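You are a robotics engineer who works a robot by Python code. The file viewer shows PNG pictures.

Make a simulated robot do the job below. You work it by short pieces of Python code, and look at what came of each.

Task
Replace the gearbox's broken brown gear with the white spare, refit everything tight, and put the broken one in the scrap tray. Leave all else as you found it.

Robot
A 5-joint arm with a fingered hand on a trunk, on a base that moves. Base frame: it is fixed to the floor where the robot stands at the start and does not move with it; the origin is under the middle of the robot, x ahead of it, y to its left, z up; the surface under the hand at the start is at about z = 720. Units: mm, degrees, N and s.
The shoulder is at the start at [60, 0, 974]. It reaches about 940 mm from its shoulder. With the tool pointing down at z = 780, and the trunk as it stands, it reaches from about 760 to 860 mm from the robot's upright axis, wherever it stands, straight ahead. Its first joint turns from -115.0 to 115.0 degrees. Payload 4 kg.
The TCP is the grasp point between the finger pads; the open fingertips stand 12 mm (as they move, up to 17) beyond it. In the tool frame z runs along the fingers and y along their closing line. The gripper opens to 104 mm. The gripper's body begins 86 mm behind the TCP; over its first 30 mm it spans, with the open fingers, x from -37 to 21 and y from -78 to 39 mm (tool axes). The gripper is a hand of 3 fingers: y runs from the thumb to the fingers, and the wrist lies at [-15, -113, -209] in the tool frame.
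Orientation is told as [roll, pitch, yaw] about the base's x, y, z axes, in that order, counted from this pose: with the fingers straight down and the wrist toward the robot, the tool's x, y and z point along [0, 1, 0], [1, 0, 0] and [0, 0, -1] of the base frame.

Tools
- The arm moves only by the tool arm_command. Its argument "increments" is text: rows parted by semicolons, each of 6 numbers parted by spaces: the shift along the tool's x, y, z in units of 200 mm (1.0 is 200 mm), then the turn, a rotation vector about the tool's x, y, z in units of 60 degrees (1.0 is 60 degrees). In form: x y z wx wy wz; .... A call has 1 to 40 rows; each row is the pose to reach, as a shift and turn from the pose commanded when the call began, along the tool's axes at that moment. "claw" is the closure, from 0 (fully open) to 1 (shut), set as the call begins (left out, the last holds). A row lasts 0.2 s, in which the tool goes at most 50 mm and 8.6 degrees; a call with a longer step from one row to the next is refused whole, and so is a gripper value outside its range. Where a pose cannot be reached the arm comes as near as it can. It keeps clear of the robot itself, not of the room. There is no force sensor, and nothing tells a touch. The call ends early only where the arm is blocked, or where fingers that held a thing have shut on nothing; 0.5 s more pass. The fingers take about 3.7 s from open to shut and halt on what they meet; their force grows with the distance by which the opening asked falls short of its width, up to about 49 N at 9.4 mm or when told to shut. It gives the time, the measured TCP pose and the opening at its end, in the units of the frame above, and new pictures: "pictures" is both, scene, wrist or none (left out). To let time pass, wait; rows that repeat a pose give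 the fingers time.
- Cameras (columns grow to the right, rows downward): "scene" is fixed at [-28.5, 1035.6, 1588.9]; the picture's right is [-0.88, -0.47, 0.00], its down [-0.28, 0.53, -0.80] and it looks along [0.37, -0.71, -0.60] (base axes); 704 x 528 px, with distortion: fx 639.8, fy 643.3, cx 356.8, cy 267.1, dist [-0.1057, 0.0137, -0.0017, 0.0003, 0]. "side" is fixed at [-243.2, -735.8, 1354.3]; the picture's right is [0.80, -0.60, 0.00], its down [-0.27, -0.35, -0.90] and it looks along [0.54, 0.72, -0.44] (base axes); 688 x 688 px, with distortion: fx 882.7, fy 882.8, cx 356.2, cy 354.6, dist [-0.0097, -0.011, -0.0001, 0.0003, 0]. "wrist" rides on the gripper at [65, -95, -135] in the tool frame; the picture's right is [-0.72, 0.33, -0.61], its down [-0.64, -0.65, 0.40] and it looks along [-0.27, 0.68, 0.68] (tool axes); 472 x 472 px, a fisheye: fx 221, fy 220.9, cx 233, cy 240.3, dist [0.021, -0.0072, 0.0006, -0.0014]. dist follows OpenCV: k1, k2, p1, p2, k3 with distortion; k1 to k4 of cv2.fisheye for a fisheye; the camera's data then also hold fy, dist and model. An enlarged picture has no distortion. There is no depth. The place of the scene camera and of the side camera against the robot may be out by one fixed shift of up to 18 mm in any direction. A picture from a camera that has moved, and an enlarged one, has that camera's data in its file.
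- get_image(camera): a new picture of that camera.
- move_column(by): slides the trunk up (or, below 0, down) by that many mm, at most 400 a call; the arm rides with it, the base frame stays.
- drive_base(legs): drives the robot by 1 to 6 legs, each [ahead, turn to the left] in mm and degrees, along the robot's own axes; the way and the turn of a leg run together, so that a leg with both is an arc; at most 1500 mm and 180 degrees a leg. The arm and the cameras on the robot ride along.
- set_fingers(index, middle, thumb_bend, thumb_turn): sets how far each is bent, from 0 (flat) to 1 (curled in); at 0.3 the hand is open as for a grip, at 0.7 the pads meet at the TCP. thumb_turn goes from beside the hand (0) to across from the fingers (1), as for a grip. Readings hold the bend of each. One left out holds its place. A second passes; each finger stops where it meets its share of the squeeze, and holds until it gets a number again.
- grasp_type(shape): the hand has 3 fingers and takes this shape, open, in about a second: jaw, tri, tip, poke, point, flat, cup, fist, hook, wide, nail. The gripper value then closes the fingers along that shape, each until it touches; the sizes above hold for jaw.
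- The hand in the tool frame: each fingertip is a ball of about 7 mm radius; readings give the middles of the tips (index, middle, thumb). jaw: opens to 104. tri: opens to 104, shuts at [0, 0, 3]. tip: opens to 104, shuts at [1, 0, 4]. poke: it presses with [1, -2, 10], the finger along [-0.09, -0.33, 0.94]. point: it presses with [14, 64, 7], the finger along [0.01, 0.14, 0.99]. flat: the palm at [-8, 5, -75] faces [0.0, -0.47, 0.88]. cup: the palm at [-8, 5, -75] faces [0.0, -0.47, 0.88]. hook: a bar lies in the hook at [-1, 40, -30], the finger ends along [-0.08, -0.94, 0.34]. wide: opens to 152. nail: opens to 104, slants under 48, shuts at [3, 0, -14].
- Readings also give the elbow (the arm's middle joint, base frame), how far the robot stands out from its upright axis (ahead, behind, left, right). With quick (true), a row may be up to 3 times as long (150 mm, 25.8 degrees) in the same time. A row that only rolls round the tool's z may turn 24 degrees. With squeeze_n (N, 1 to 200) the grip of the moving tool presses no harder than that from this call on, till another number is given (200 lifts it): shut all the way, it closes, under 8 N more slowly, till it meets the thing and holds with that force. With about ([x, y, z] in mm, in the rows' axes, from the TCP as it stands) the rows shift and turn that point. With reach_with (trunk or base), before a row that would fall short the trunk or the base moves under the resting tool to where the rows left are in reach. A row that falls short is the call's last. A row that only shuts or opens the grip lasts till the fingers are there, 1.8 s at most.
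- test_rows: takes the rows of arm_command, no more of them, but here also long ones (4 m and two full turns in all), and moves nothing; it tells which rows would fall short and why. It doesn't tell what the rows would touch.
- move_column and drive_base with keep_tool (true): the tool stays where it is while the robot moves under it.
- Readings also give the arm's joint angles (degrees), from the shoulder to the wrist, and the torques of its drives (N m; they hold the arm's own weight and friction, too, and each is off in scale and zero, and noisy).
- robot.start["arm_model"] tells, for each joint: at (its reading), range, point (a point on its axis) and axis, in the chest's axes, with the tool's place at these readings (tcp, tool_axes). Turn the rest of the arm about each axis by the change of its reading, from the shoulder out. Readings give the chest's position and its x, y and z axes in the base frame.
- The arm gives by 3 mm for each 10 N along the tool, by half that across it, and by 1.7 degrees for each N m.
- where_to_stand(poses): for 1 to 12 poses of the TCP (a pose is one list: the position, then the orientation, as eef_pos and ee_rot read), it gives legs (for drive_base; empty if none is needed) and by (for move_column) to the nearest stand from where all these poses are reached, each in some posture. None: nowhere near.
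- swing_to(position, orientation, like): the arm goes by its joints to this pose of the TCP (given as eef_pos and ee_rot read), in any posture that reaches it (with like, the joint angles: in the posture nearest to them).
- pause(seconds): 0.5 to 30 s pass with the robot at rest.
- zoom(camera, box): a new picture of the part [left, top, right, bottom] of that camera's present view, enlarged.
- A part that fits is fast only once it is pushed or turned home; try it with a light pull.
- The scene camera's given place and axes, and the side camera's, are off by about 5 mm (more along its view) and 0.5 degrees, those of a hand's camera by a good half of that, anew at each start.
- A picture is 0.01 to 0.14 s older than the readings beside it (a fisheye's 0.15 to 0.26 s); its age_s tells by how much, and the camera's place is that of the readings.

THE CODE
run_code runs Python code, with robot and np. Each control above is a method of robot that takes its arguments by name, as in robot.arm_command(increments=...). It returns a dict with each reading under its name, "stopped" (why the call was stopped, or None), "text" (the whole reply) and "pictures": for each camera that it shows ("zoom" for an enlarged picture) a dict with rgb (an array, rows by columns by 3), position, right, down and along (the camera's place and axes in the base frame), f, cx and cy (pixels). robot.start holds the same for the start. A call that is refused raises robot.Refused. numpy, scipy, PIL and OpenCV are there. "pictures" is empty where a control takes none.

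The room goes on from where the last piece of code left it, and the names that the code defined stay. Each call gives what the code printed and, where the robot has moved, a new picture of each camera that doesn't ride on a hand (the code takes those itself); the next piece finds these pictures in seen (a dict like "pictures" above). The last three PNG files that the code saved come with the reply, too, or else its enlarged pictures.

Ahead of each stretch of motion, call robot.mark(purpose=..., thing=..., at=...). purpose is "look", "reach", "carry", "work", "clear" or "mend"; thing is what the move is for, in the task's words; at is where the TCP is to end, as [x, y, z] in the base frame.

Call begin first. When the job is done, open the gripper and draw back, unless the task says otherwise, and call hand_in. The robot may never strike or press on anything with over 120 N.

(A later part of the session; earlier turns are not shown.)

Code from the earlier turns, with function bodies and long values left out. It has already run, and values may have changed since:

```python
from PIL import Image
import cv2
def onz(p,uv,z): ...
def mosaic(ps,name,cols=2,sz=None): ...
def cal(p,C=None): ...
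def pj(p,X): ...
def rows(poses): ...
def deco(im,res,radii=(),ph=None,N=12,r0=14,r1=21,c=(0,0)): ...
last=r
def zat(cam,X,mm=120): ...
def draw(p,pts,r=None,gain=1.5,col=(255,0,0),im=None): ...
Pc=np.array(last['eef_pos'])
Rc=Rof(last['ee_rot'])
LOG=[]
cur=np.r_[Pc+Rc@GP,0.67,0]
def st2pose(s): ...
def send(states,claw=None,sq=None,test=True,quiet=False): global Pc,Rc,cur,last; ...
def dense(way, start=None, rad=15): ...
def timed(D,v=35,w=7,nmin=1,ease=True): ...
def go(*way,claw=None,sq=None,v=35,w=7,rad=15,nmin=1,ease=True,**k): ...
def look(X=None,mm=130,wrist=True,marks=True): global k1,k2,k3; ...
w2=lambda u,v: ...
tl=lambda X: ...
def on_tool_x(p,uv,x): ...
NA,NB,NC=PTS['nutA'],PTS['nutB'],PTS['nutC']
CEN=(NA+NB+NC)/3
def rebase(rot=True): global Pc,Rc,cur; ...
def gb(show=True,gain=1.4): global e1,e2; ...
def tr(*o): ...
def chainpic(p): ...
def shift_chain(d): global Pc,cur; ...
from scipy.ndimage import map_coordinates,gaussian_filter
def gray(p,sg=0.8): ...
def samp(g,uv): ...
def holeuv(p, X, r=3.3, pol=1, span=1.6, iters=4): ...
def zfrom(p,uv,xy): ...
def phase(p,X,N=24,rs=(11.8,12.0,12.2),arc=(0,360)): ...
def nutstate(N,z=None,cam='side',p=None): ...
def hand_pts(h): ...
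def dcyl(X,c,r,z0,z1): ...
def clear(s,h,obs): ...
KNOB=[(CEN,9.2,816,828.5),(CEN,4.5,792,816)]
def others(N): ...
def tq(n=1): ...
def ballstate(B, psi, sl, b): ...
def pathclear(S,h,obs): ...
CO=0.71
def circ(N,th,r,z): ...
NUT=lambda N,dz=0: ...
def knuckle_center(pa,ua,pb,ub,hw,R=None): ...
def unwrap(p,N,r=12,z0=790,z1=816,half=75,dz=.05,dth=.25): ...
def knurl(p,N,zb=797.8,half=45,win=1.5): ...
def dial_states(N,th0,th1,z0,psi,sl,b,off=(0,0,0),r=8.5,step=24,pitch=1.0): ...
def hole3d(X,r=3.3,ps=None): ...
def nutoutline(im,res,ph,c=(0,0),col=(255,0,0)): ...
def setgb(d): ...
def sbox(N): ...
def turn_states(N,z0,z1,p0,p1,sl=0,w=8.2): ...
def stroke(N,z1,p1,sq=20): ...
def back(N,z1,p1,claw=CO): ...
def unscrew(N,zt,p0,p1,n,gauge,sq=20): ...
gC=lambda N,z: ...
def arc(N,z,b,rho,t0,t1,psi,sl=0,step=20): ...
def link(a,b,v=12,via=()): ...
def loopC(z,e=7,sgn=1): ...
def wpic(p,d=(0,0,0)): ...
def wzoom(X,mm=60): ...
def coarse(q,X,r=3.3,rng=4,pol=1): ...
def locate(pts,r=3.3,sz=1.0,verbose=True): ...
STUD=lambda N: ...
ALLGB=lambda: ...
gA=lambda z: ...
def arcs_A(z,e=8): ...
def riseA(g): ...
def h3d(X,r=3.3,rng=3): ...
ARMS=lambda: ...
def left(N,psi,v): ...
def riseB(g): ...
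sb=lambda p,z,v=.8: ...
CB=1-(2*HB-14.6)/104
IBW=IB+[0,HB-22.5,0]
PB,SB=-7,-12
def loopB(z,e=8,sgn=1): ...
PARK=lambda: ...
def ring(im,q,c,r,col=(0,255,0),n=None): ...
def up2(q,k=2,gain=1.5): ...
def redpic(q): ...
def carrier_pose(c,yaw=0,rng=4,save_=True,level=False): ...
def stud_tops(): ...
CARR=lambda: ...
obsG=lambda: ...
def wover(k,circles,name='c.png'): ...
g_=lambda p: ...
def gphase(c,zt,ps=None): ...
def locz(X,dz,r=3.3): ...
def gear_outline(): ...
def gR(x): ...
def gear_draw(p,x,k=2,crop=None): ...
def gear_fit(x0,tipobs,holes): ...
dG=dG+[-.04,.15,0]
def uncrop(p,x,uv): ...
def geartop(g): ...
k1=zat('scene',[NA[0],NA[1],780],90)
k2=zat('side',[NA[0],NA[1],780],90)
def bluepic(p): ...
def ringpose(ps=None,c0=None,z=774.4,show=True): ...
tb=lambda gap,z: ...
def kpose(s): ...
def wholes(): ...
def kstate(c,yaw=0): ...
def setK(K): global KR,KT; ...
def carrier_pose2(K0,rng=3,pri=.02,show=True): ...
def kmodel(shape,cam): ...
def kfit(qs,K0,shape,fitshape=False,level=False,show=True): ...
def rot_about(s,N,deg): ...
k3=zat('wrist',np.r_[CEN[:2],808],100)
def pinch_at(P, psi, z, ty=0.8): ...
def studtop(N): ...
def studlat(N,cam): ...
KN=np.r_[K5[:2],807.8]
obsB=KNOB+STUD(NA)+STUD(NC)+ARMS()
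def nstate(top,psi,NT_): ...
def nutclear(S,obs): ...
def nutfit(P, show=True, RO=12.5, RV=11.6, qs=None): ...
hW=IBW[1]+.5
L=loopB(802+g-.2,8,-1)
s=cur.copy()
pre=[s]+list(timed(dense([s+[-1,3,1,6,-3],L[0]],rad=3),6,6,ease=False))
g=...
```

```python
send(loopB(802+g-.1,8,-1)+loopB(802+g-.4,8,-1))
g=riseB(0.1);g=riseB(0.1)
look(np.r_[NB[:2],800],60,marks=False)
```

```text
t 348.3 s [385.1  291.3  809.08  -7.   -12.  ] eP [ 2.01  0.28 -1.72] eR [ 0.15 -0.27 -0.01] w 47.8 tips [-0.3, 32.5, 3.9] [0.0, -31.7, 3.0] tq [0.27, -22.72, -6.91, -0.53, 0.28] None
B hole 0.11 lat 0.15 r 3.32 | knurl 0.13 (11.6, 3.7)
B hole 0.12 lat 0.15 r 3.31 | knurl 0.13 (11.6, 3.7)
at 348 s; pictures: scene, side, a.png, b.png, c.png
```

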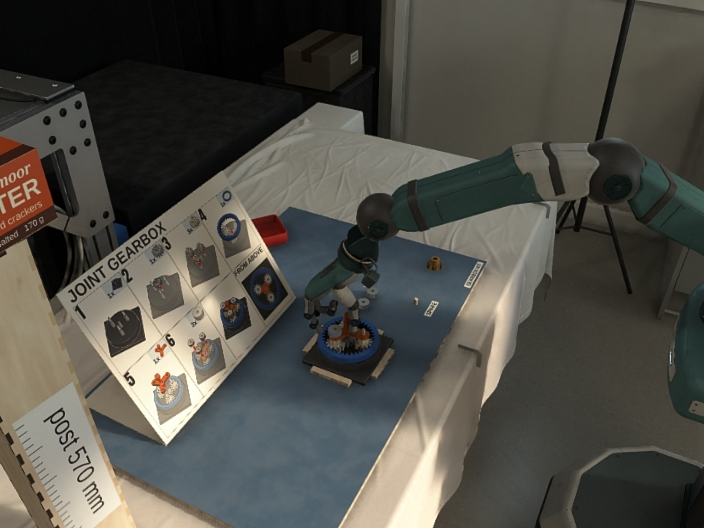

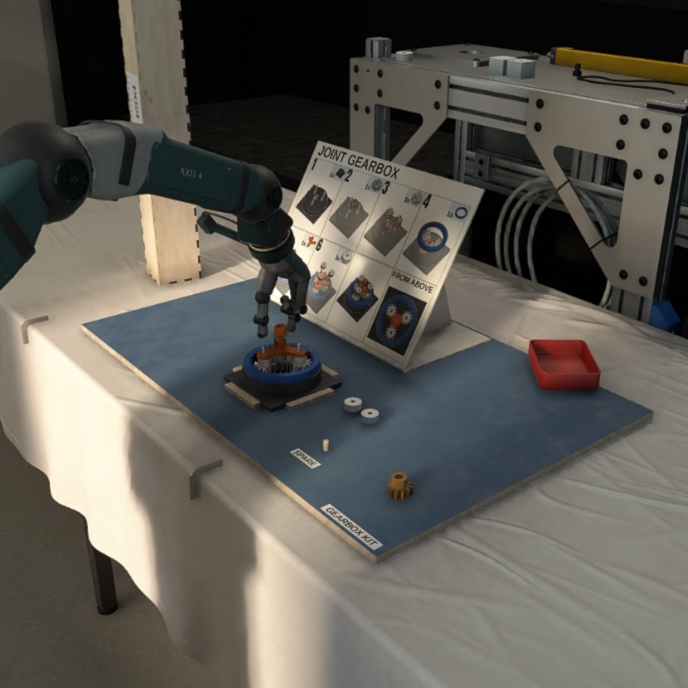

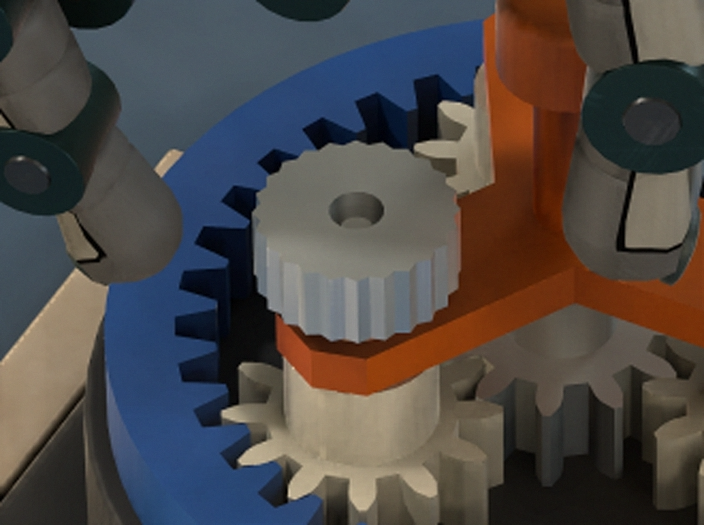

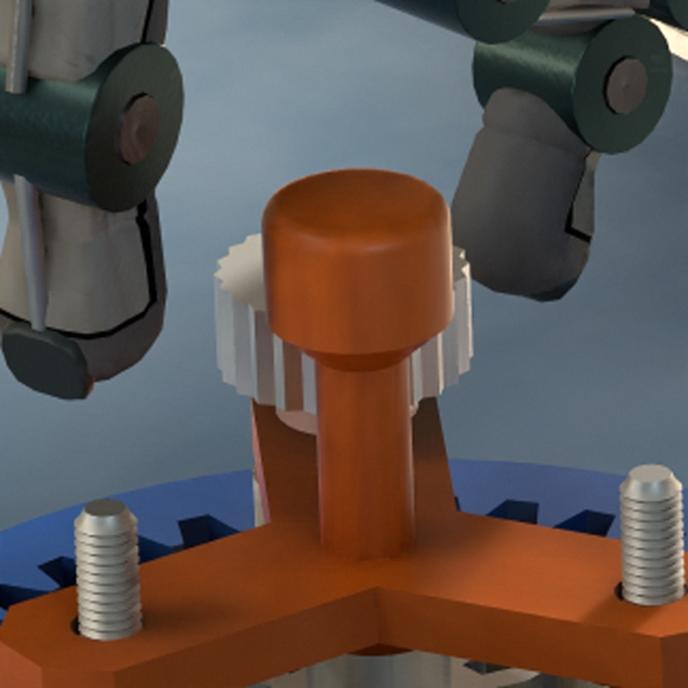

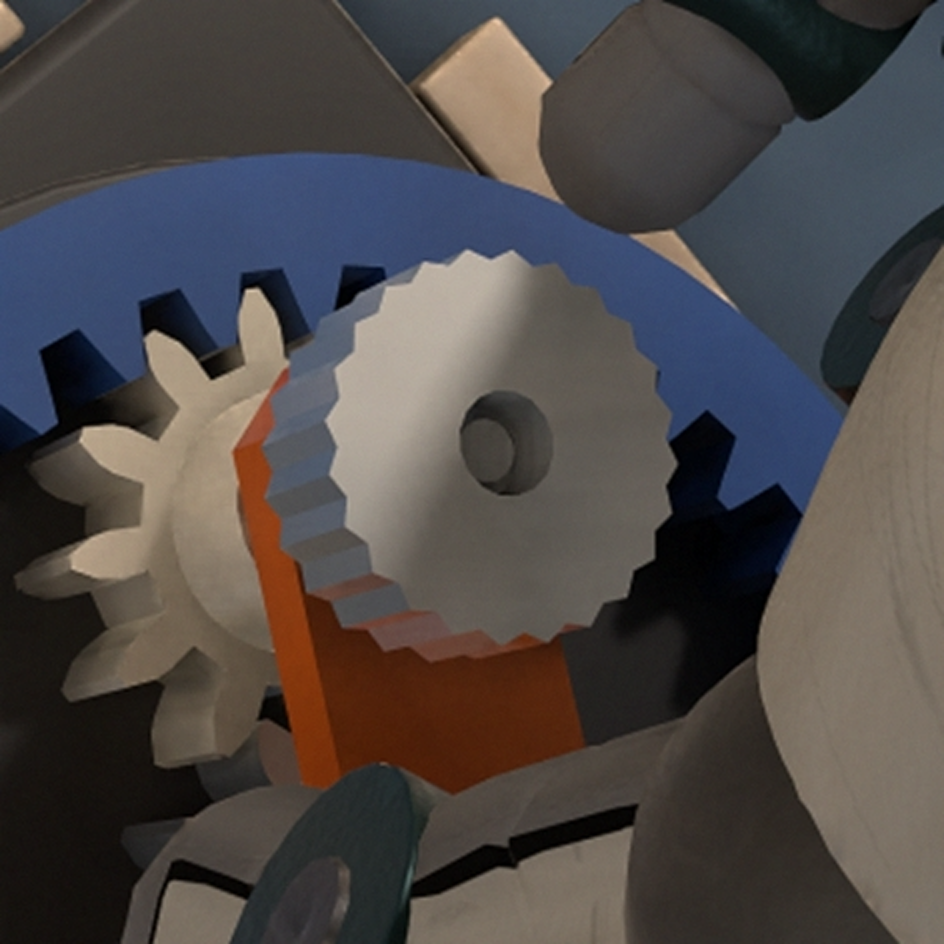

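```python
for l in LOG:
    s=l['s']
    if l['r']['clock']<215 and 800<s[2]<806.5 and l['r']['grip_width']<40:
        n=min((('A',NA),('B',NB),('C',NC)),key=lambda a:np.linalg.norm(a[1][:2]-s[:2]))[0]
        print(n,l['r']['clock'],s,l['r']['grip_width'],l['r']['fingertips'][0],l['r']['fingertips'][2],[l['r']['joint torques'][i] for i in(0,1,3,5,6)])
o=[studlat(n,c) for n,c in((NA,'scene'),(NA,'side'),(NC,'side'))]
for a in o: print(a[:3])
for dz in(0,-1): locz(NB+[0,0,.1],dz)
```

```text
C 7.1 [391.48 239.82 802.8  -30.     0.  ] 35.6 [0.1, 25.2, 4.1] [-1.3, -26.3, 2.9] [0.07, -19.57, -5.85, -0.98, 0.36]
C 8.8 [391.48 239.82 802.8  -30.     0.  ] 16.2 [-0.4, 15.3, 4.4] [-1.2, -17.2, 2.1] [0.34, -20.2, -6.11, -1.01, 0.33]
C 11.5 [391.48 239.82 802.8   -9.     0.  ] 16.2 [-0.4, 15.3, 4.4] [0.0, -17.1, 2.7] [-0.47, -21.62, -6.18, -0.89, 0.34]
C 14.7 [391.48 239.82 802.8   30.     0.  ] 15.4 [-0.4, 15.3, 4.4] [-1.7, -16.5, 2.8] [1.57, -20.08, -6.24, -0.8, 0.2]
C 15.5 [391.48 239.82 804.8   30.     0.  ] 15.3 [-0.4, 15.3, 4.4] [-0.1, -16.9, 2.5] [2.13, -23.02, -7.45, -1.17, 0.16]
C 18.7 [406.67 241.28 805.62   0.   -18.  ] 29.1 [0.7, 22.3, 4.1] [0.2, -24.4, 3.5] [-0.15, -22.43, -6.04, -0.32, 0.28]
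C 22.5 [407.75 241.39 805.52   0.   -18.  ] 31.1 [0.7, 22.3, 4.1] [-0.6, -24.4, 3.2] [-0.08, -22.44, -6.72, -0.6, 0.28]
C 27.0 [408.05 241.38 805.32   0.   -18.  ] 29.0 [0.7, 22.3, 4.1] [-0.2, -23.6, 2.9] [-0.49, -22.07, -6.44, -0.73, 0.38]
C 30.7 [407.3  240.8  802.82   0.   -18.  ] 25.2 [0.7, 22.3, 4.1] [8.8, -8.1, -0.8] [10.07, -18.68, -1.01, 3.9, -0.64]
C 35.3 [391.78 239.32 802.1  -42.     0.  ] 27.9 [0.7, 22.3, 4.1] [-0.1, -23.0, 3.2] [0.32, -19.33, -5.23, -1.1, 0.34]
C 39.6 [391.78 239.32 803.6   30.     0.  ] 17.3 [1.1, 14.9, 4.6] [1.1, -17.7, 3.0] [-1.71, -20.36, -6.71, -1.13, 0.38]
C 43.7 [391.78 239.32 802.31 -42.     0.  ] 30.2 [-0.3, 21.7, 4.4] [0.2, -23.6, 2.4] [0.49, -18.91, -5.31, -1.04, 0.31]
C 48.0 [391.78 239.32 804.01  30.     0.  ] 20.0 [0.2, 16.2, 3.8] [0.8, -17.5, 1.3] [-0.16, -21.39, -6.74, -1.29, 0.32]
C 52.3 [391.78 239.32 802.48 -42.     0.  ] 31.5 [-0.2, 21.4, 4.2] [-0.1, -23.2, 2.3] [-0.11, -19.83, -5.31, -0.94, 0.27]
C 56.6 [391.78 239.32 804.18  30.     0.  ] 21.3 [1.4, 15.7, 3.3] [3.1, -16.5, 2.0] [2.73, -21.16, -6.49, -1.32, 0.01]
C 60.6 [391.78 239.32 802.67 -42.     0.  ] 32.4 [0.4, 21.8, 3.5] [0.0, -23.2, 2.4] [0.39, -19.11, -5.28, -1.07, 0.25]
C 65.3 [391.78 239.32 804.37  30.     0.  ] 20.1 [-0.4, 15.0, 3.2] [-0.3, -17.3, 2.2] [-0.3, -21.24, -6.74, -1.04, 0.37]
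C 70.0 [391.78 239.32 802.88 -42.     0.  ] 31.8 [0.1, 21.5, 3.7] [0.4, -23.2, 3.2] [-0.13, -19.59, -5.25, -0.95, 0.25]
C 74.2 [391.78 239.32 804.58  30.     0.  ] 21.1 [-0.3, 14.9, 2.4] [1.0, -17.2, 2.2] [-1.04, -20.31, -5.9, -0.61, 0.31]
C 78.2 [391.78 239.32 803.06 -42.     0.  ] 34.0 [0.1, 22.7, 4.0] [0.8, -22.9, 3.2] [0.11, -19.5, -5.45, -1.1, 0.26]
C 82.8 [391.78 239.32 804.76  30.     0.  ] 20.9 [-0.1, 15.4, 4.0] [0.4, -17.5, 3.6] [-0.52, -20.42, -5.41, -0.83, 0.35]
C 88.8 [386.65 248.57 803.6    8.     0.  ] 28.3 [-0.4, 21.6, 3.1] [0.4, -23.1, 3.5] [0.12, -21.53, -5.81, -0.88, 0.38]
C 93.2 [387.32 247.4  803.3    8.     0.  ] 27.3 [0.8, 20.0, 4.1] [0.4, -23.1, 3.5] [0.19, -21.65, -6.08, -0.83, 0.35]
C 96.1 [391.78 239.32 803.21 -42.     0.  ] 28.1 [0.0, 22.3, 3.9] [0.4, -23.1, 3.5] [0.27, -18.72, -5.39, -1.07, 0.21]
C 100.2 [391.78 239.32 805.71  30.     0.  ] 3.1 [0.4, 12.8, 5.4] [3.5, 5.5, -1.2] [5.4, -9.82, -0.01, 1.26, 0.04]
C 111.2 [389.03 244.2  803.65   8.     0.  ] 28.9 [1.1, 15.6, 2.8] [-0.1, -23.7, 3.2] [0.33, -21.58, -5.76, -0.78, 0.34]
C 116.5 [389.03 244.2  804.38   8.     0.  ] 28.0 [1.1, 15.6, 2.8] [-0.1, -23.7, 3.2] [0.42, -20.87, -5.86, -0.33, 0.29]
C 121.8 [389.03 244.2  804.92   8.     0.  ] 28.3 [-0.2, 16.7, 2.6] [1.2, -22.5, 3.0] [0.65, -21.58, -5.53, -0.58, 0.3]
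C 127.1 [389.03 244.2  805.45   8.     0.  ] 27.6 [0.9, 16.7, 2.5] [-0.4, -23.1, 3.3] [0.64, -21.22, -5.55, -0.72, 0.28]
C 128.7 [391.53 239.2  805.8    0.     0.  ] 32.1 [-0.6, 22.9, 4.4] [0.1, -24.0, 3.7] [0.52, -21.83, -6.1, -0.83, 0.31]
C 130.1 [391.38 239.1  805.8    0.     0.  ] 19.9 [-0.3, 16.1, 3.2] [0.4, -17.8, 3.2] [0.18, -21.18, -6.26, -0.78, 0.26]
A 139.0 [345.85 263.98 801.3   14.     0.  ] 27.5 [-0.2, 21.4, 4.2] [-0.1, -23.1, 3.5] [-0.44, -19.22, -5.82, -0.74, 0.34]
A 142.0 [345.85 263.98 801.6   35.     0.  ] 16.8 [0.4, 15.6, 4.2] [0.9, -16.8, 3.7] [-1.42, -18.99, -6.02, -0.8, 0.38]
A 146.1 [327.82 275.6  803.27  35.     0.  ] 30.4 [1.0, 21.4, 3.9] [-0.1, -23.7, 2.8] [-0.16, -18.08, -5.81, -0.94, 0.32]
A 149.0 [349.74 261.73 803.28  35.     0.  ] 27.1 [0.1, 22.1, 4.0] [-2.0, -18.8, 2.1] [-2.35, -18.95, -6.17, -0.75, 0.41]
A 152.1 [327.82 275.6  802.93  35.     0.  ] 26.5 [0.9, 20.9, 3.8] [-0.2, -22.9, 2.8] [-0.55, -18.65, -5.14, -0.95, 0.38]
A 155.0 [349.74 261.73 802.94  35.     0.  ] 26.7 [0.9, 20.9, 3.8] [0.3, -19.5, 1.2] [-1.06, -19.32, -5.45, -0.78, 0.34]
A 160.5 [349.74 261.73 803.56  35.     0.  ] 29.5 [0.5, 21.7, 4.1] [0.2, -19.8, 1.6] [-0.78, -19.48, -5.55, -0.93, 0.37]
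A 166.0 [349.74 261.73 804.03  35.     0.  ] 27.4 [1.2, 21.3, 4.2] [-1.4, -19.2, 2.5] [-0.59, -18.69, -5.4, -0.92, 0.33]
A 171.5 [349.74 261.73 804.56  35.     0.  ] 30.2 [-0.2, 21.9, 4.6] [1.2, -19.5, 1.7] [-0.24, -19.17, -5.83, -0.83, 0.39]
A 177.0 [349.74 261.73 805.    35.     0.  ] 28.7 [-0.4, 20.7, 3.6] [2.1, -18.6, 2.4] [-1.01, -19.46, -5.78, -1.07, 0.42]
A 179.1 [345.85 263.98 805.2   20.     0.  ] 34.4 [0.6, 22.9, 3.9] [-0.3, -23.2, 3.2] [0.39, -19.99, -6.03, -0.84, 0.31]
B 192.5 [390.07 291.85 801.7  -21.     0.  ] 29.4 [-0.2, 23.7, 3.8] [-0.1, -23.4, 3.0] [-0.25, -20.57, -6.57, -0.81, 0.32]
B 195.2 [389.82 291.8  801.7   -4.     0.  ] 17.2 [0.9, 15.1, 4.4] [0.9, -15.6, 3.5] [1.7, -21.98, -6.06, -0.47, 0.17]
(array([0.9 , 0.45]), np.float64(-0.3507852766987174), np.float64(6.097557604898533))
(array([-0.86,  0.51]), np.float64(0.06318170149307512), np.float64(6.055694933311683))
(array([-0.84,  0.55]), np.float64(0.050034059794086705), np.float64(5.9510026300499455))
wrist offset [ 0.52 -1.54  0.  ] r 3.34 sc 0.29
wrist offset [ 1.04 -1.77 -1.  ] r 3.31 sc 0.29
at 348 s; pictures: 874_zoom.png, 876_zoom.png, 878_zoom.png
```

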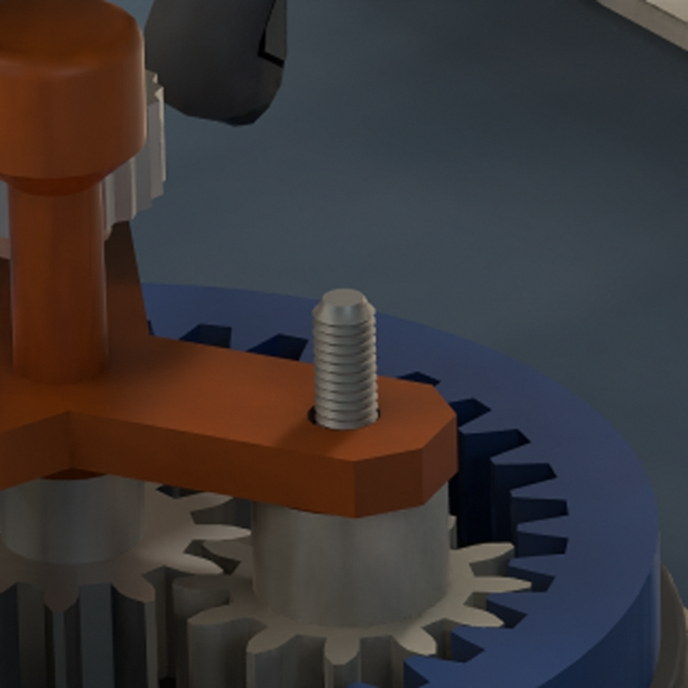

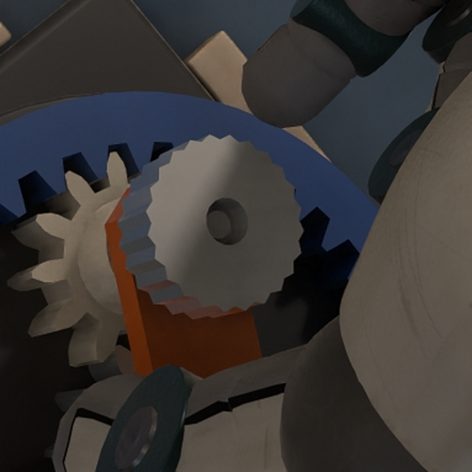

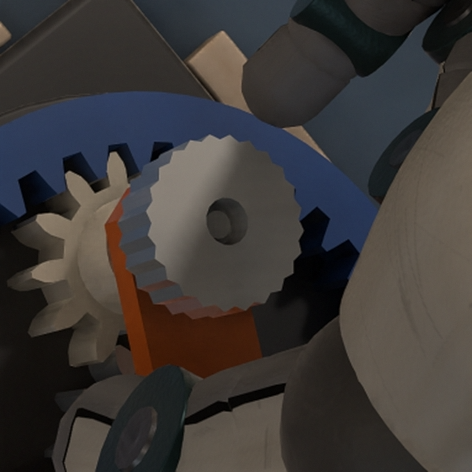

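```python
dd=np.linalg.lstsq(np.array([a[0] for a in o]),np.array([a[1] for a in o]),rcond=None)[0];print(dd)
dG=dG+np.r_[dd,0];setgb(dG);KN[:2]+=dd
print('earlier eP on B',np.mean([np.array(l['r']['eef_pos'])-l['P'] for l in LOG if 190<l['r']['clock']<232],0))
obsB=KNOB+STUD(NA)+STUD(NC)+ARMS()
s1=sb(-5,802.2)
S=list(timed(dense([cur+[3.5,1.2,-1.5,0,3],s1],rad=2),5,5,ease=False))
for h in(31,27,23.5): print(h,pathclear(S,h,obsB),pathclear(S,h,NUT(NB)))
for p in(-22,-21,-15,-10,-5,-3): print(p,[round(clear(sb(p,801.7),h,obsB),1) for h in(16,17.5,23.5)])
```

```text
[-0.25 -0.29]
earlier eP on B [-1.06 -0.24  0.35]
31 [5.6 4.3 4.3] [10.6 11.3 11.2]
27 [4.  2.8 2.5] [6.7 7.3 7.2]
23.5 [3.2 2.1 1.5] [3.2 3.8 3.7]
-22 [np.float64(0.1), np.float64(-0.2), np.float64(1.7)]
-21 [np.float64(0.5), np.float64(0.2), np.float64(2.2)]
-15 [np.float64(1.5), np.float64(1.7), np.float64(3.8)]
-10 [np.float64(1.3), np.float64(1.4), np.float64(2.6)]
-5 [np.float64(1.5), np.float64(1.2), np.float64(1.5)]
-3 [np.float64(1.4), np.float64(1.2), np.float64(1.1)]
at 348 s; pictures: none, as the robot has not moved
```

```python
shift_chain([.4,0,-.6])
s1=sb(-6,802.3)
S=list(timed(dense([cur+[3.2,1.5,-1.0,0,3],s1],rad=2),5,5,ease=False))
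robot.mark(purpose='work',thing='thumb nut',at=[float(NB[0]),float(NB[1]),805.3])
send(S+[s1],claw=.69)
for dz in(0,-1): locz(NB,dz)
def ballfit():
    pass
look(np.r_[NB[:2],803],80,marks=False)
T=Pc+np.array(last['fingertips'])[[0,2]]@Rc.T
Image.fromarray(draw(k1,T,7)).save('a.png');Image.fromarray(draw(k2,T,7)).save('b.png')
wover(k3,[(NB,3.3),(NB,12.5),(np.r_[NA[:2],804.8],2),(np.r_[CEN[:2],774.4],55)])
print(riseB(0))
```

```text
t 349.6 s [389.36 291.67 802.3   -6.     0.  ] eP [ 0.76 -0.24 -0.32] eR [-0.12 -0.45  0.36] w 28.3 tips [1.1, 22.0, 4.2] [-0.6, -22.4, 2.4] tq [0.2, -21.4, -6.73, -0.7, 0.3] None
wrist offset [ 0.43 -1.    0.  ] r 3.31 sc 0.29
wrist offset [ 1.22 -1.17 -1.  ] r 3.28 sc 0.29
B hole -0.00 lat -0.21 r 3.32 | knurl 0.01 (9.7, 3.8)
-0.0022399193752562496
at 350 s; pictures: scene, side, a.png, b.png, c.png
```

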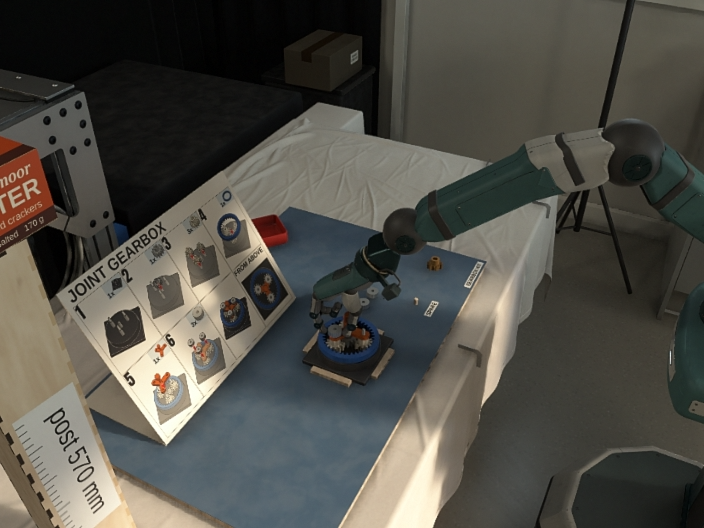

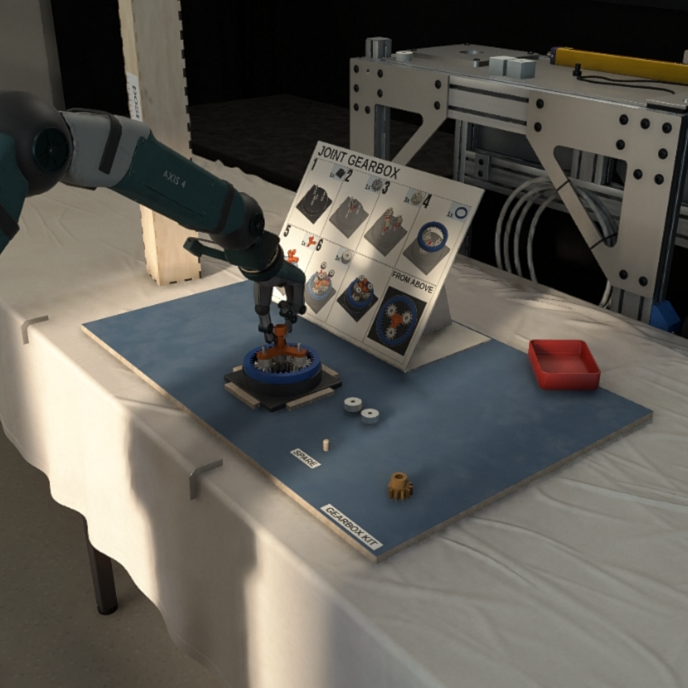

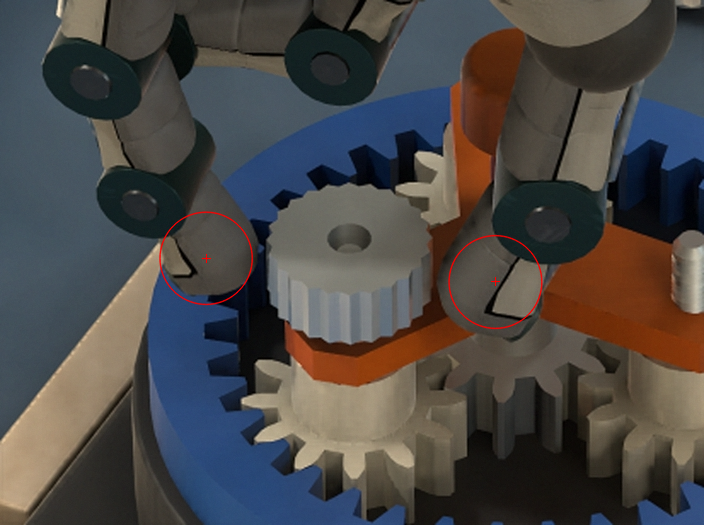

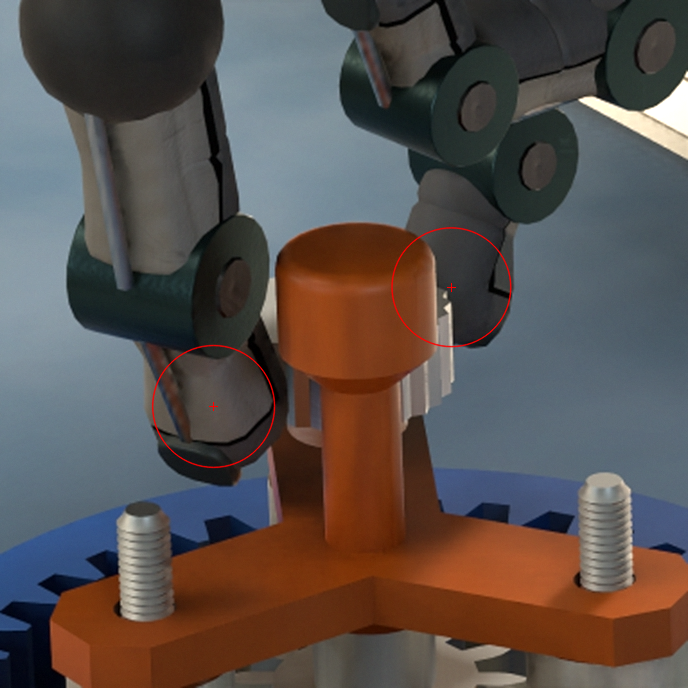

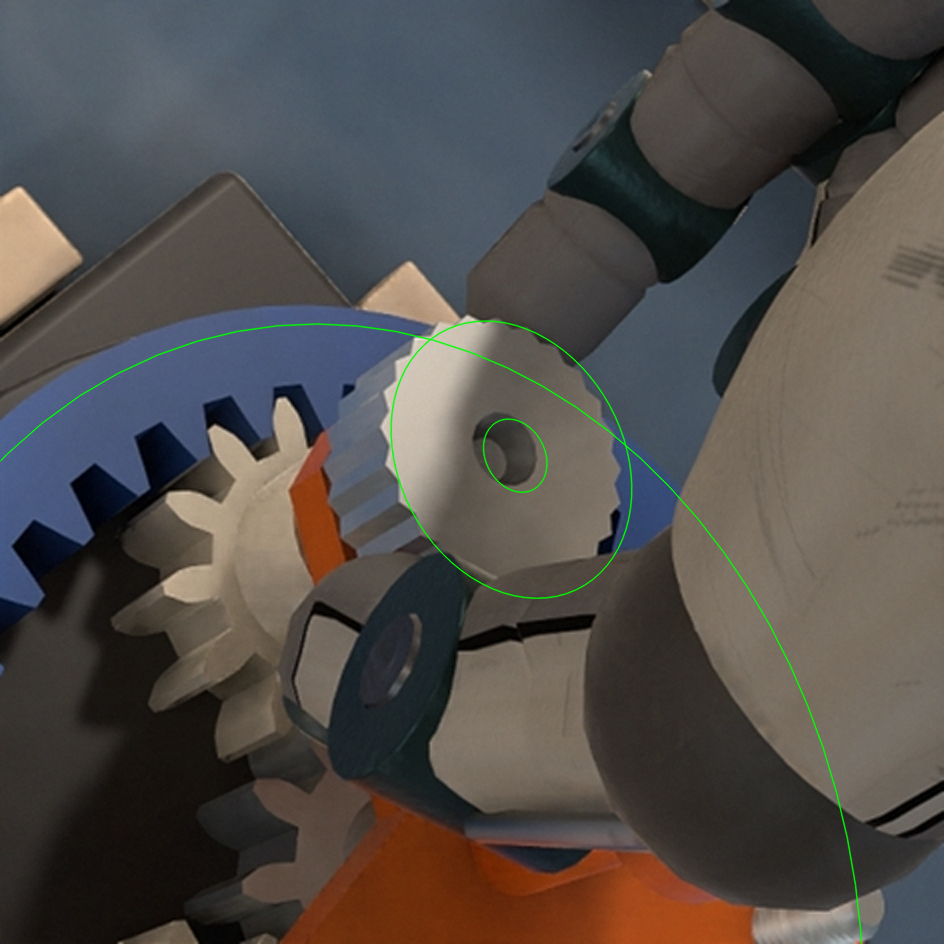

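```python
def nphase(N,cam='scene'):
    q=cal(zat(cam,N-[0,0,5],50));uv,r,e=holeuv(q,N);P=onz(q,uv,N[2])
    im=gaussian_filter(np.log(q['rgb'].astype(np.float32)+10),(1.2,1.2,0));gy,gx=np.gradient(im,axis=(0,1));gx=[np.ascontiguousarray(gx[...,c]) for c in range(3)];gy=[np.ascontiguousarray(gy[...,c]) for c in range(3)]
    k=np.arange(49);fr=np.array([.2,.35,.5,.65,.8]);sc=[];PH=np.arange(0,15,.25)
    for ph in PH:
        a=np.radians(ph+7.5*k);rr=np.where(k%2==0,12.6,11.7);u=pj(q,P+np.c_[rr*np.cos(a),rr*np.sin(a),0*a]);d=u[1:]-u[:-1];L=np.linalg.norm(d,axis=1);n=np.c_[d[:,1],-d[:,0]]/L[:,None];U=u[:-1,None]+d[:,None]*fr[None,:,None]
        gg=np.sqrt(sum((samp(gx[c],U)*n[:,:1]+samp(gy[c],U)*n[:,1:])**2 for c in range(3)));sc.append((np.sqrt(gg.mean(1))*L).sum()/L.sum())
    c=(np.array(sc)*np.exp(2j*np.pi*PH/15)).mean();kn=knurl(q,P,N[2]-10.3,half=35,win=1.2)
    z,lat=zfrom(q,uv,N)
    print(cam,'outline phase %.1f (%.3f) knurl'%(np.degrees(np.angle(c))/24%15,abs(c)),kn,'hole dz %.2f lat %.2f r %.2f'%(z-N[2],lat,r));return q
qa=nphase(NB)
shift_chain([.4,-.8,0])
s=sb(-5,801.7);send([s])
send([s,s]+[sb(p,801.7) for p in(-7,-10,-13)]+[sb(-13,801.7)],claw=1,sq=30)
qb=nphase(NB)
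mosaic([qa,qb],'a.png')
```

```text
scene outline phase 14.5 (0.042) knurl (797.48, 10.9, 3.0) hole dz 0.02 lat -0.17 r 3.31
t 350.2 s [389.35 291.67 801.7   -5.     0.  ] eP [ 0.09  0.72 -0.12] eR [ 0.02 -0.31  0.19] w 31.3 tips [0.2, 22.3, 3.7] [-0.3, -23.9, 2.8] tq [-0.48, -22.25, -6.44, -0.75, 0.31] None
t 352.3 s [389.46 291.7  801.7  -13.     0.  ] eP [ 0.69  2.08 -1.31] eR [-0.18 -0.23  0.47] w 17.1 tips [0.6, 15.5, 2.6] [0.2, -17.2, 2.3] tq [3.19, -21.93, -6.8, -1.18, 0.26] None
scene outline phase 11.5 (0.034) knurl (797.48, 8.2, 6.1) hole dz 0.02 lat -0.17 r 3.31
at 352 s; pictures: scene, side, a.png
```

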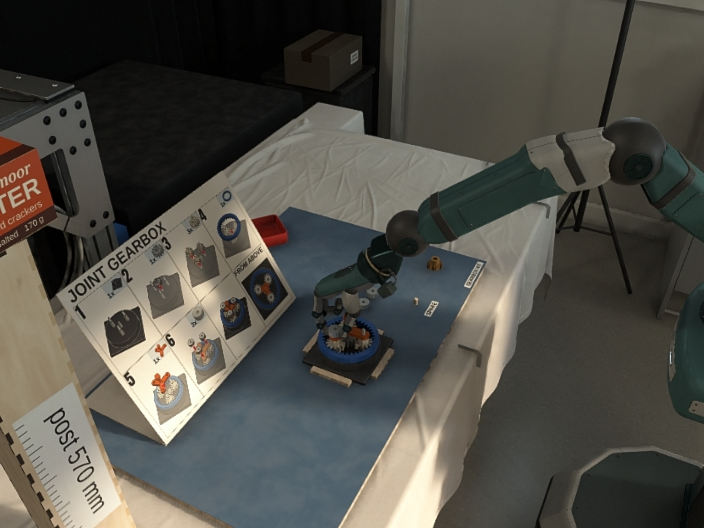

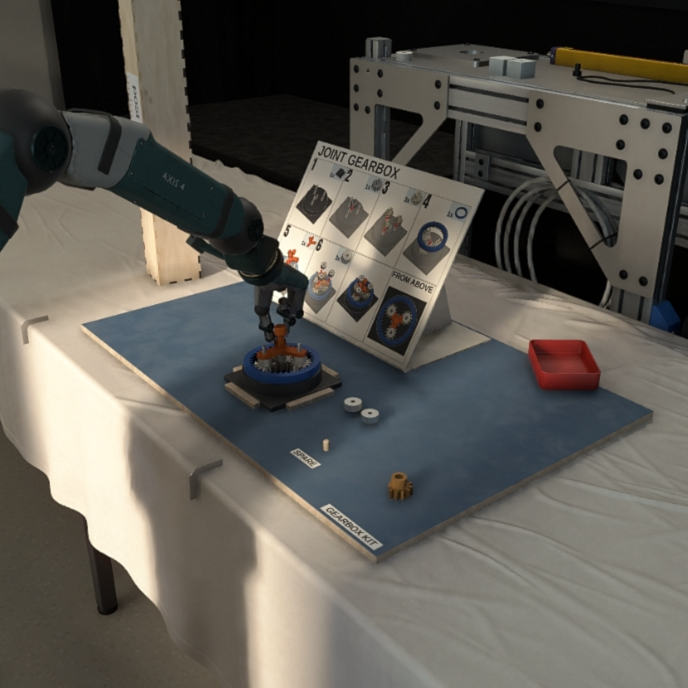

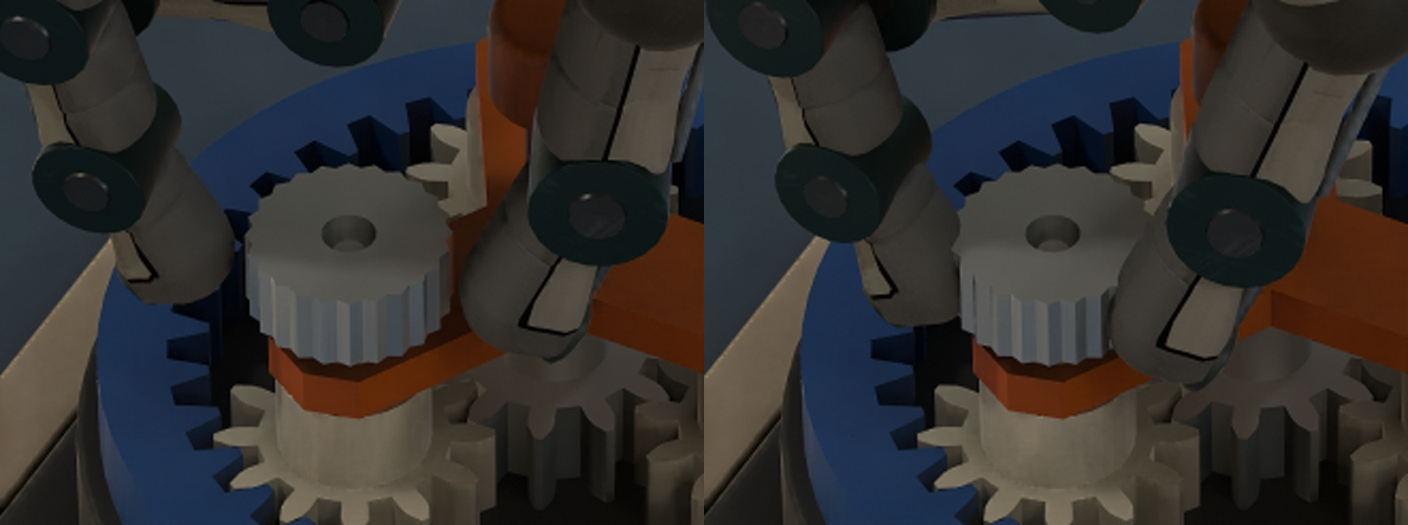

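```python
send([sb(p,801.8,v) for p,v in((-15,.5),(-18,.2),(-20.5,.1),(-20.5,.1))])
qc=nphase(NB)
mosaic([qb,qc],'a.png');
k3=zat('wrist',NB,70);Image.fromarray(cv2.resize(k3['rgb'],None,fx=2,fy=2,interpolation=cv2.INTER_CUBIC)).save('c.png')
```

```text
t 353.1 s [389.59 291.01 801.8  -20.5    0.  ] eP [ 0.9   2.67 -1.55] eR [-0.36 -0.11  0.33] w 17.2 tips [0.6, 15.5, 2.6] [0.1, -16.4, 1.5] tq [4.33, -21.43, -5.9, -0.92, 0.25] None
scene outline phase 4.8 (0.027) knurl (797.51, 1.7, 5.3) hole dz -0.01 lat -0.17 r 3.30
at 353 s; pictures: scene, side, a.png, c.png
```

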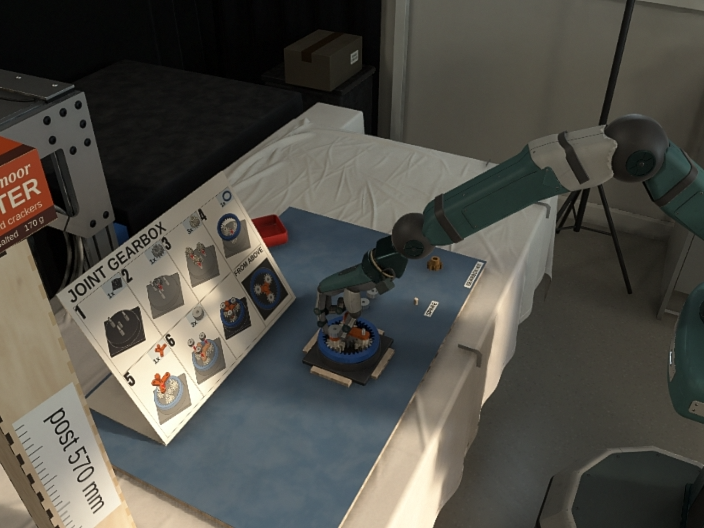

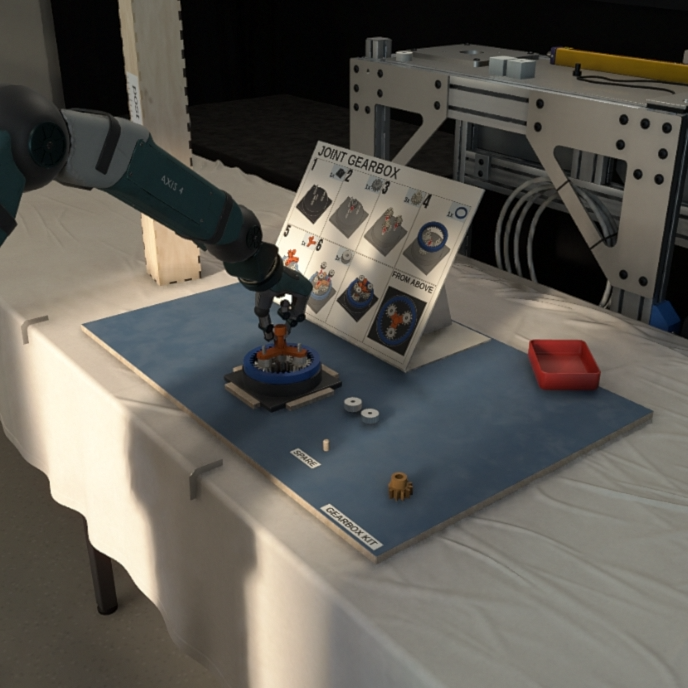

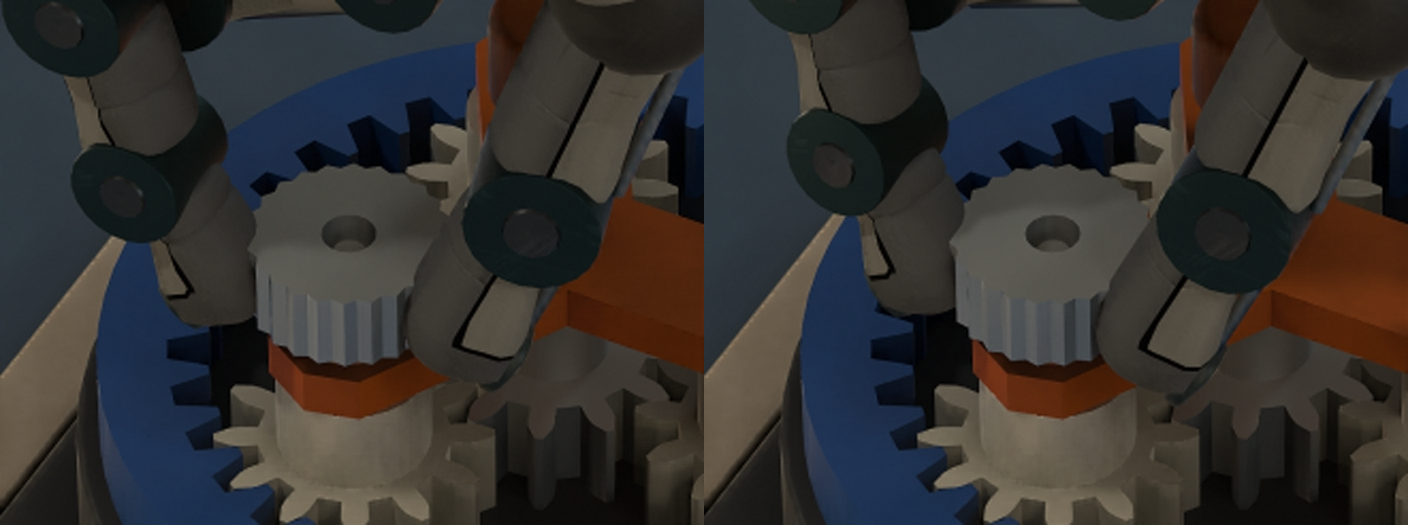

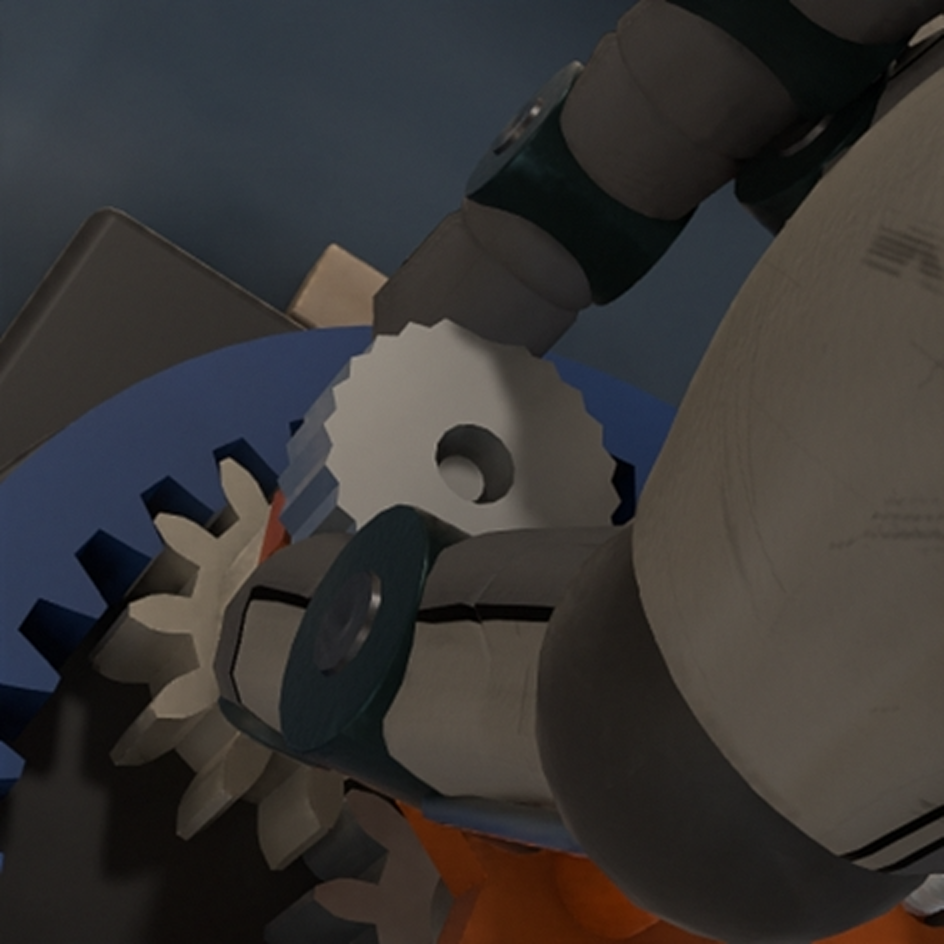

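```python
look(np.r_[CEN[:2]*.5+NB[:2]*.5,820],90,marks=False)
P,R=st2pose(cur);Sx=hand_pts(16.5);X=P+Sx[:,:3]@R.T
for o in obsB[:4]+obsB[8:12]:
    d=dcyl(X,*o)-Sx[:,3];k=d.argmin();print(np.round(o[0][:2]),o[1:],d[k].round(1),Sx[k])
for dz in(0,-1): d=locz(NB,dz);print(Rc.T@d)
```

```text
[375. 264.] (9.2, 816, 828.6) 0.7 [-17.7   -6.39 -30.2    0.  ]
[375. 264.] (4.5, 792, 816) 7.9 [-10.2  -18.45 -18.3    0.  ]
[345. 264.] (3, 790, 804.5) 17.4 [-10.2  -33.75 -14.2    0.  ]
[391. 239.] (3, 790, 804.5) 32.0 [-17.7   -0.15 -26.6    0.  ]
[379. 271.] (9.7, 786.5, 792.8) 5.7 [ -1. -17.   3.   8.]
[382. 278.] (9.7, 786.5, 792.8) 3.1 [ -1. -17.   3.   8.]
[386. 284.] (9.7, 786.5, 792.8) 2.6 [ -1. -17.   3.   8.]
[390. 291.] (9.7, 786.5, 792.8) 3.9 [ -1. -17.   3.   8.]
wrist offset [-1.48  3.36  0.  ] r 3.32 sc 0.27
[ 3.26 -1.4   0.96]
wrist offset [-0.8   3.18 -1.  ] r 3.30 sc 0.27
[ 2.79 -0.73  1.86]
at 353 s; pictures: a.png, b.png, c.png
```

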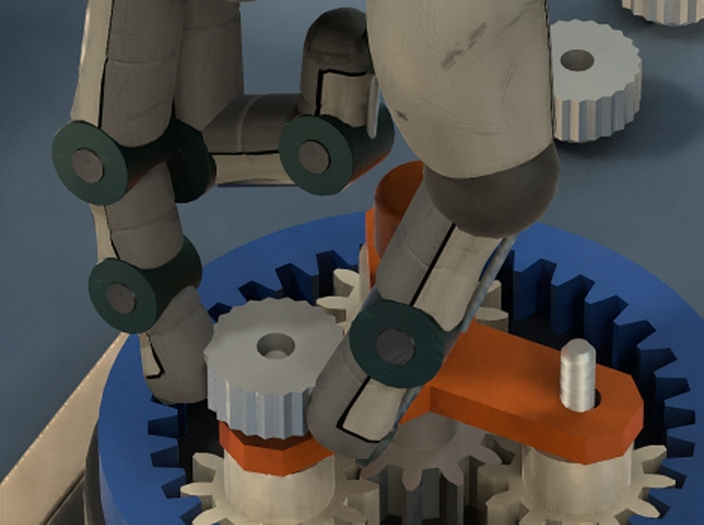

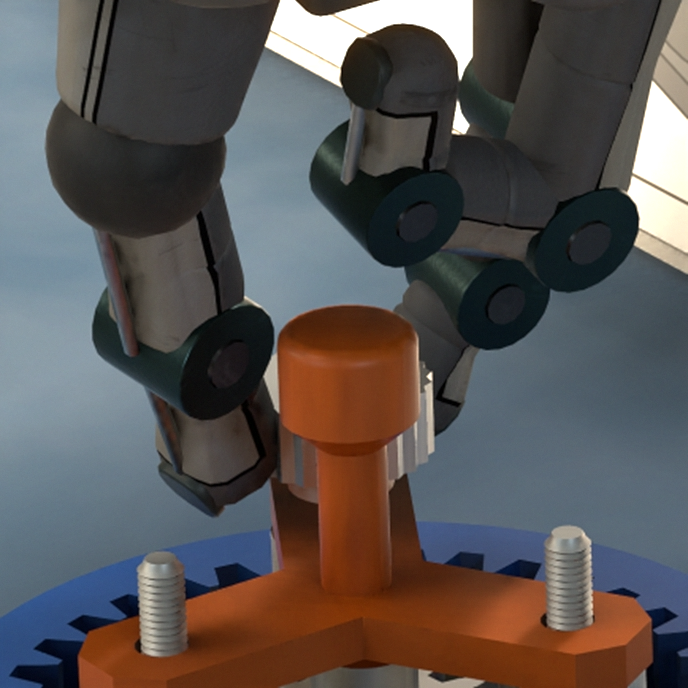

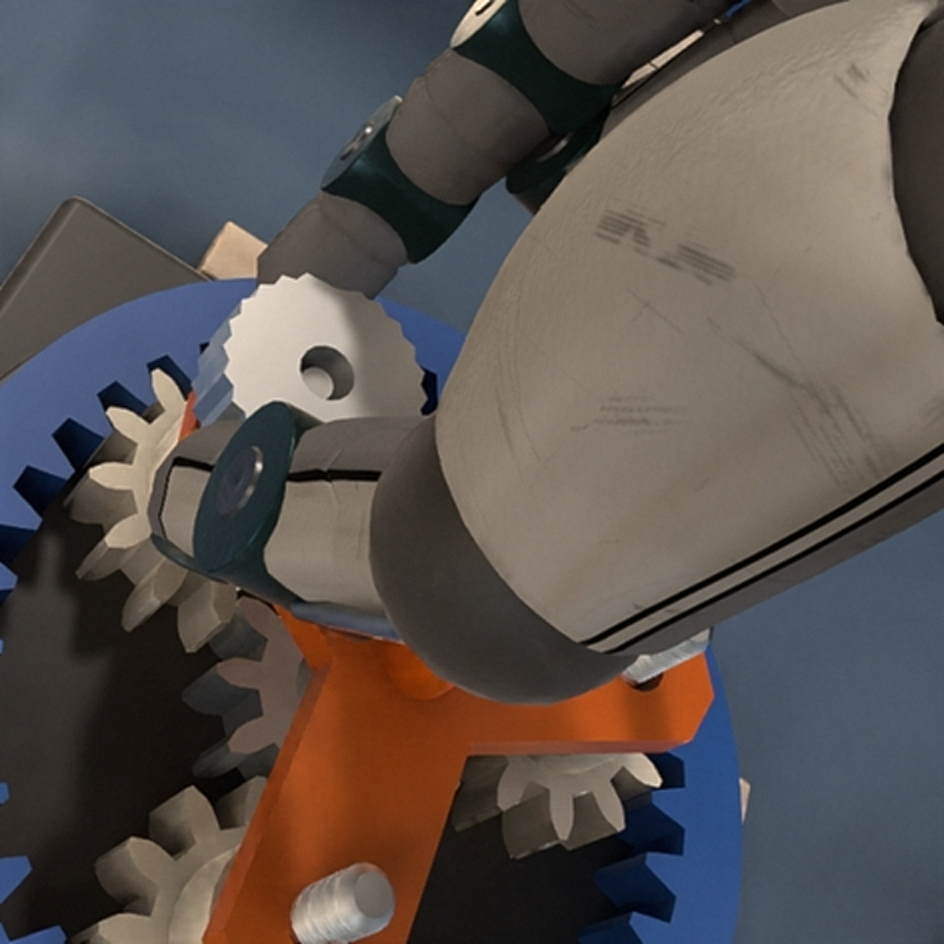

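```python
send([cur.copy()]+[sb(p,801.8,v) for p,v in((-17,.4),(-11,.6),(-6.5,.4),(-5,.2))],claw=CO)
qa=nphase(NB);print(Rc.T@locz(NB,0))
s=cur.copy()
send([s]+[sb(p,801.8,.2) for p in(-7,-10,-13)],claw=1,sq=26)
qb=nphase(NB)
send([sb(p,801.8,.2) for p in(-15.5,-18.5,-20.5)])
qc=nphase(NB)
mosaic([qa,qb,qc],'a.png')
```

```text
t 355.1 s [389.53 291.1  801.8   -5.     0.  ] eP [ 0.2   1.2  -0.22] eR [0.02 0.01 0.14] w 30.2 tips [-0.3, 22.3, 4.2] [-0.2, -22.6, 2.9] tq [0.1, -22.23, -5.98, -0.8, 0.31] None
scene outline phase 5.0 (0.041) knurl (797.5, 1.2, 3.6) hole dz 0.04 lat -0.18 r 3.32
wrist offset [-0.7   0.61  0.  ] r 3.32 sc 0.30
[ 0.79 -0.48  0.05]
t 357.1 s [389.56 291.11 801.8  -13.     0.  ] eP [ 0.5   1.37 -0.41] eR [-0.2  -0.13  0.32] w 17.3 tips [0.0, 14.7, 4.8] [-0.5, -16.9, 2.9] tq [1.22, -21.16, -6.25, -0.63, 0.29] None
scene outline phase 0.2 (0.036) knurl (797.47, 11.8, 4.1) hole dz -0.01 lat -0.16 r 3.31
t 358.1 s [389.59 291.11 801.8  -20.5    0.  ] eP [ 0.4   1.47 -0.35] eR [-0.16 -0.1   0.22] w 17.3 tips [0.0, 14.7, 4.8] [-1.0, -17.1, 2.0] tq [0.76, -20.94, -5.4, -0.44, 0.28] None
scene outline phase 8.4 (0.033) knurl (797.54, 4.5, 4.5) hole dz -0.03 lat -0.17 r 3.31
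at 358 s; pictures: scene, side, a.png
```

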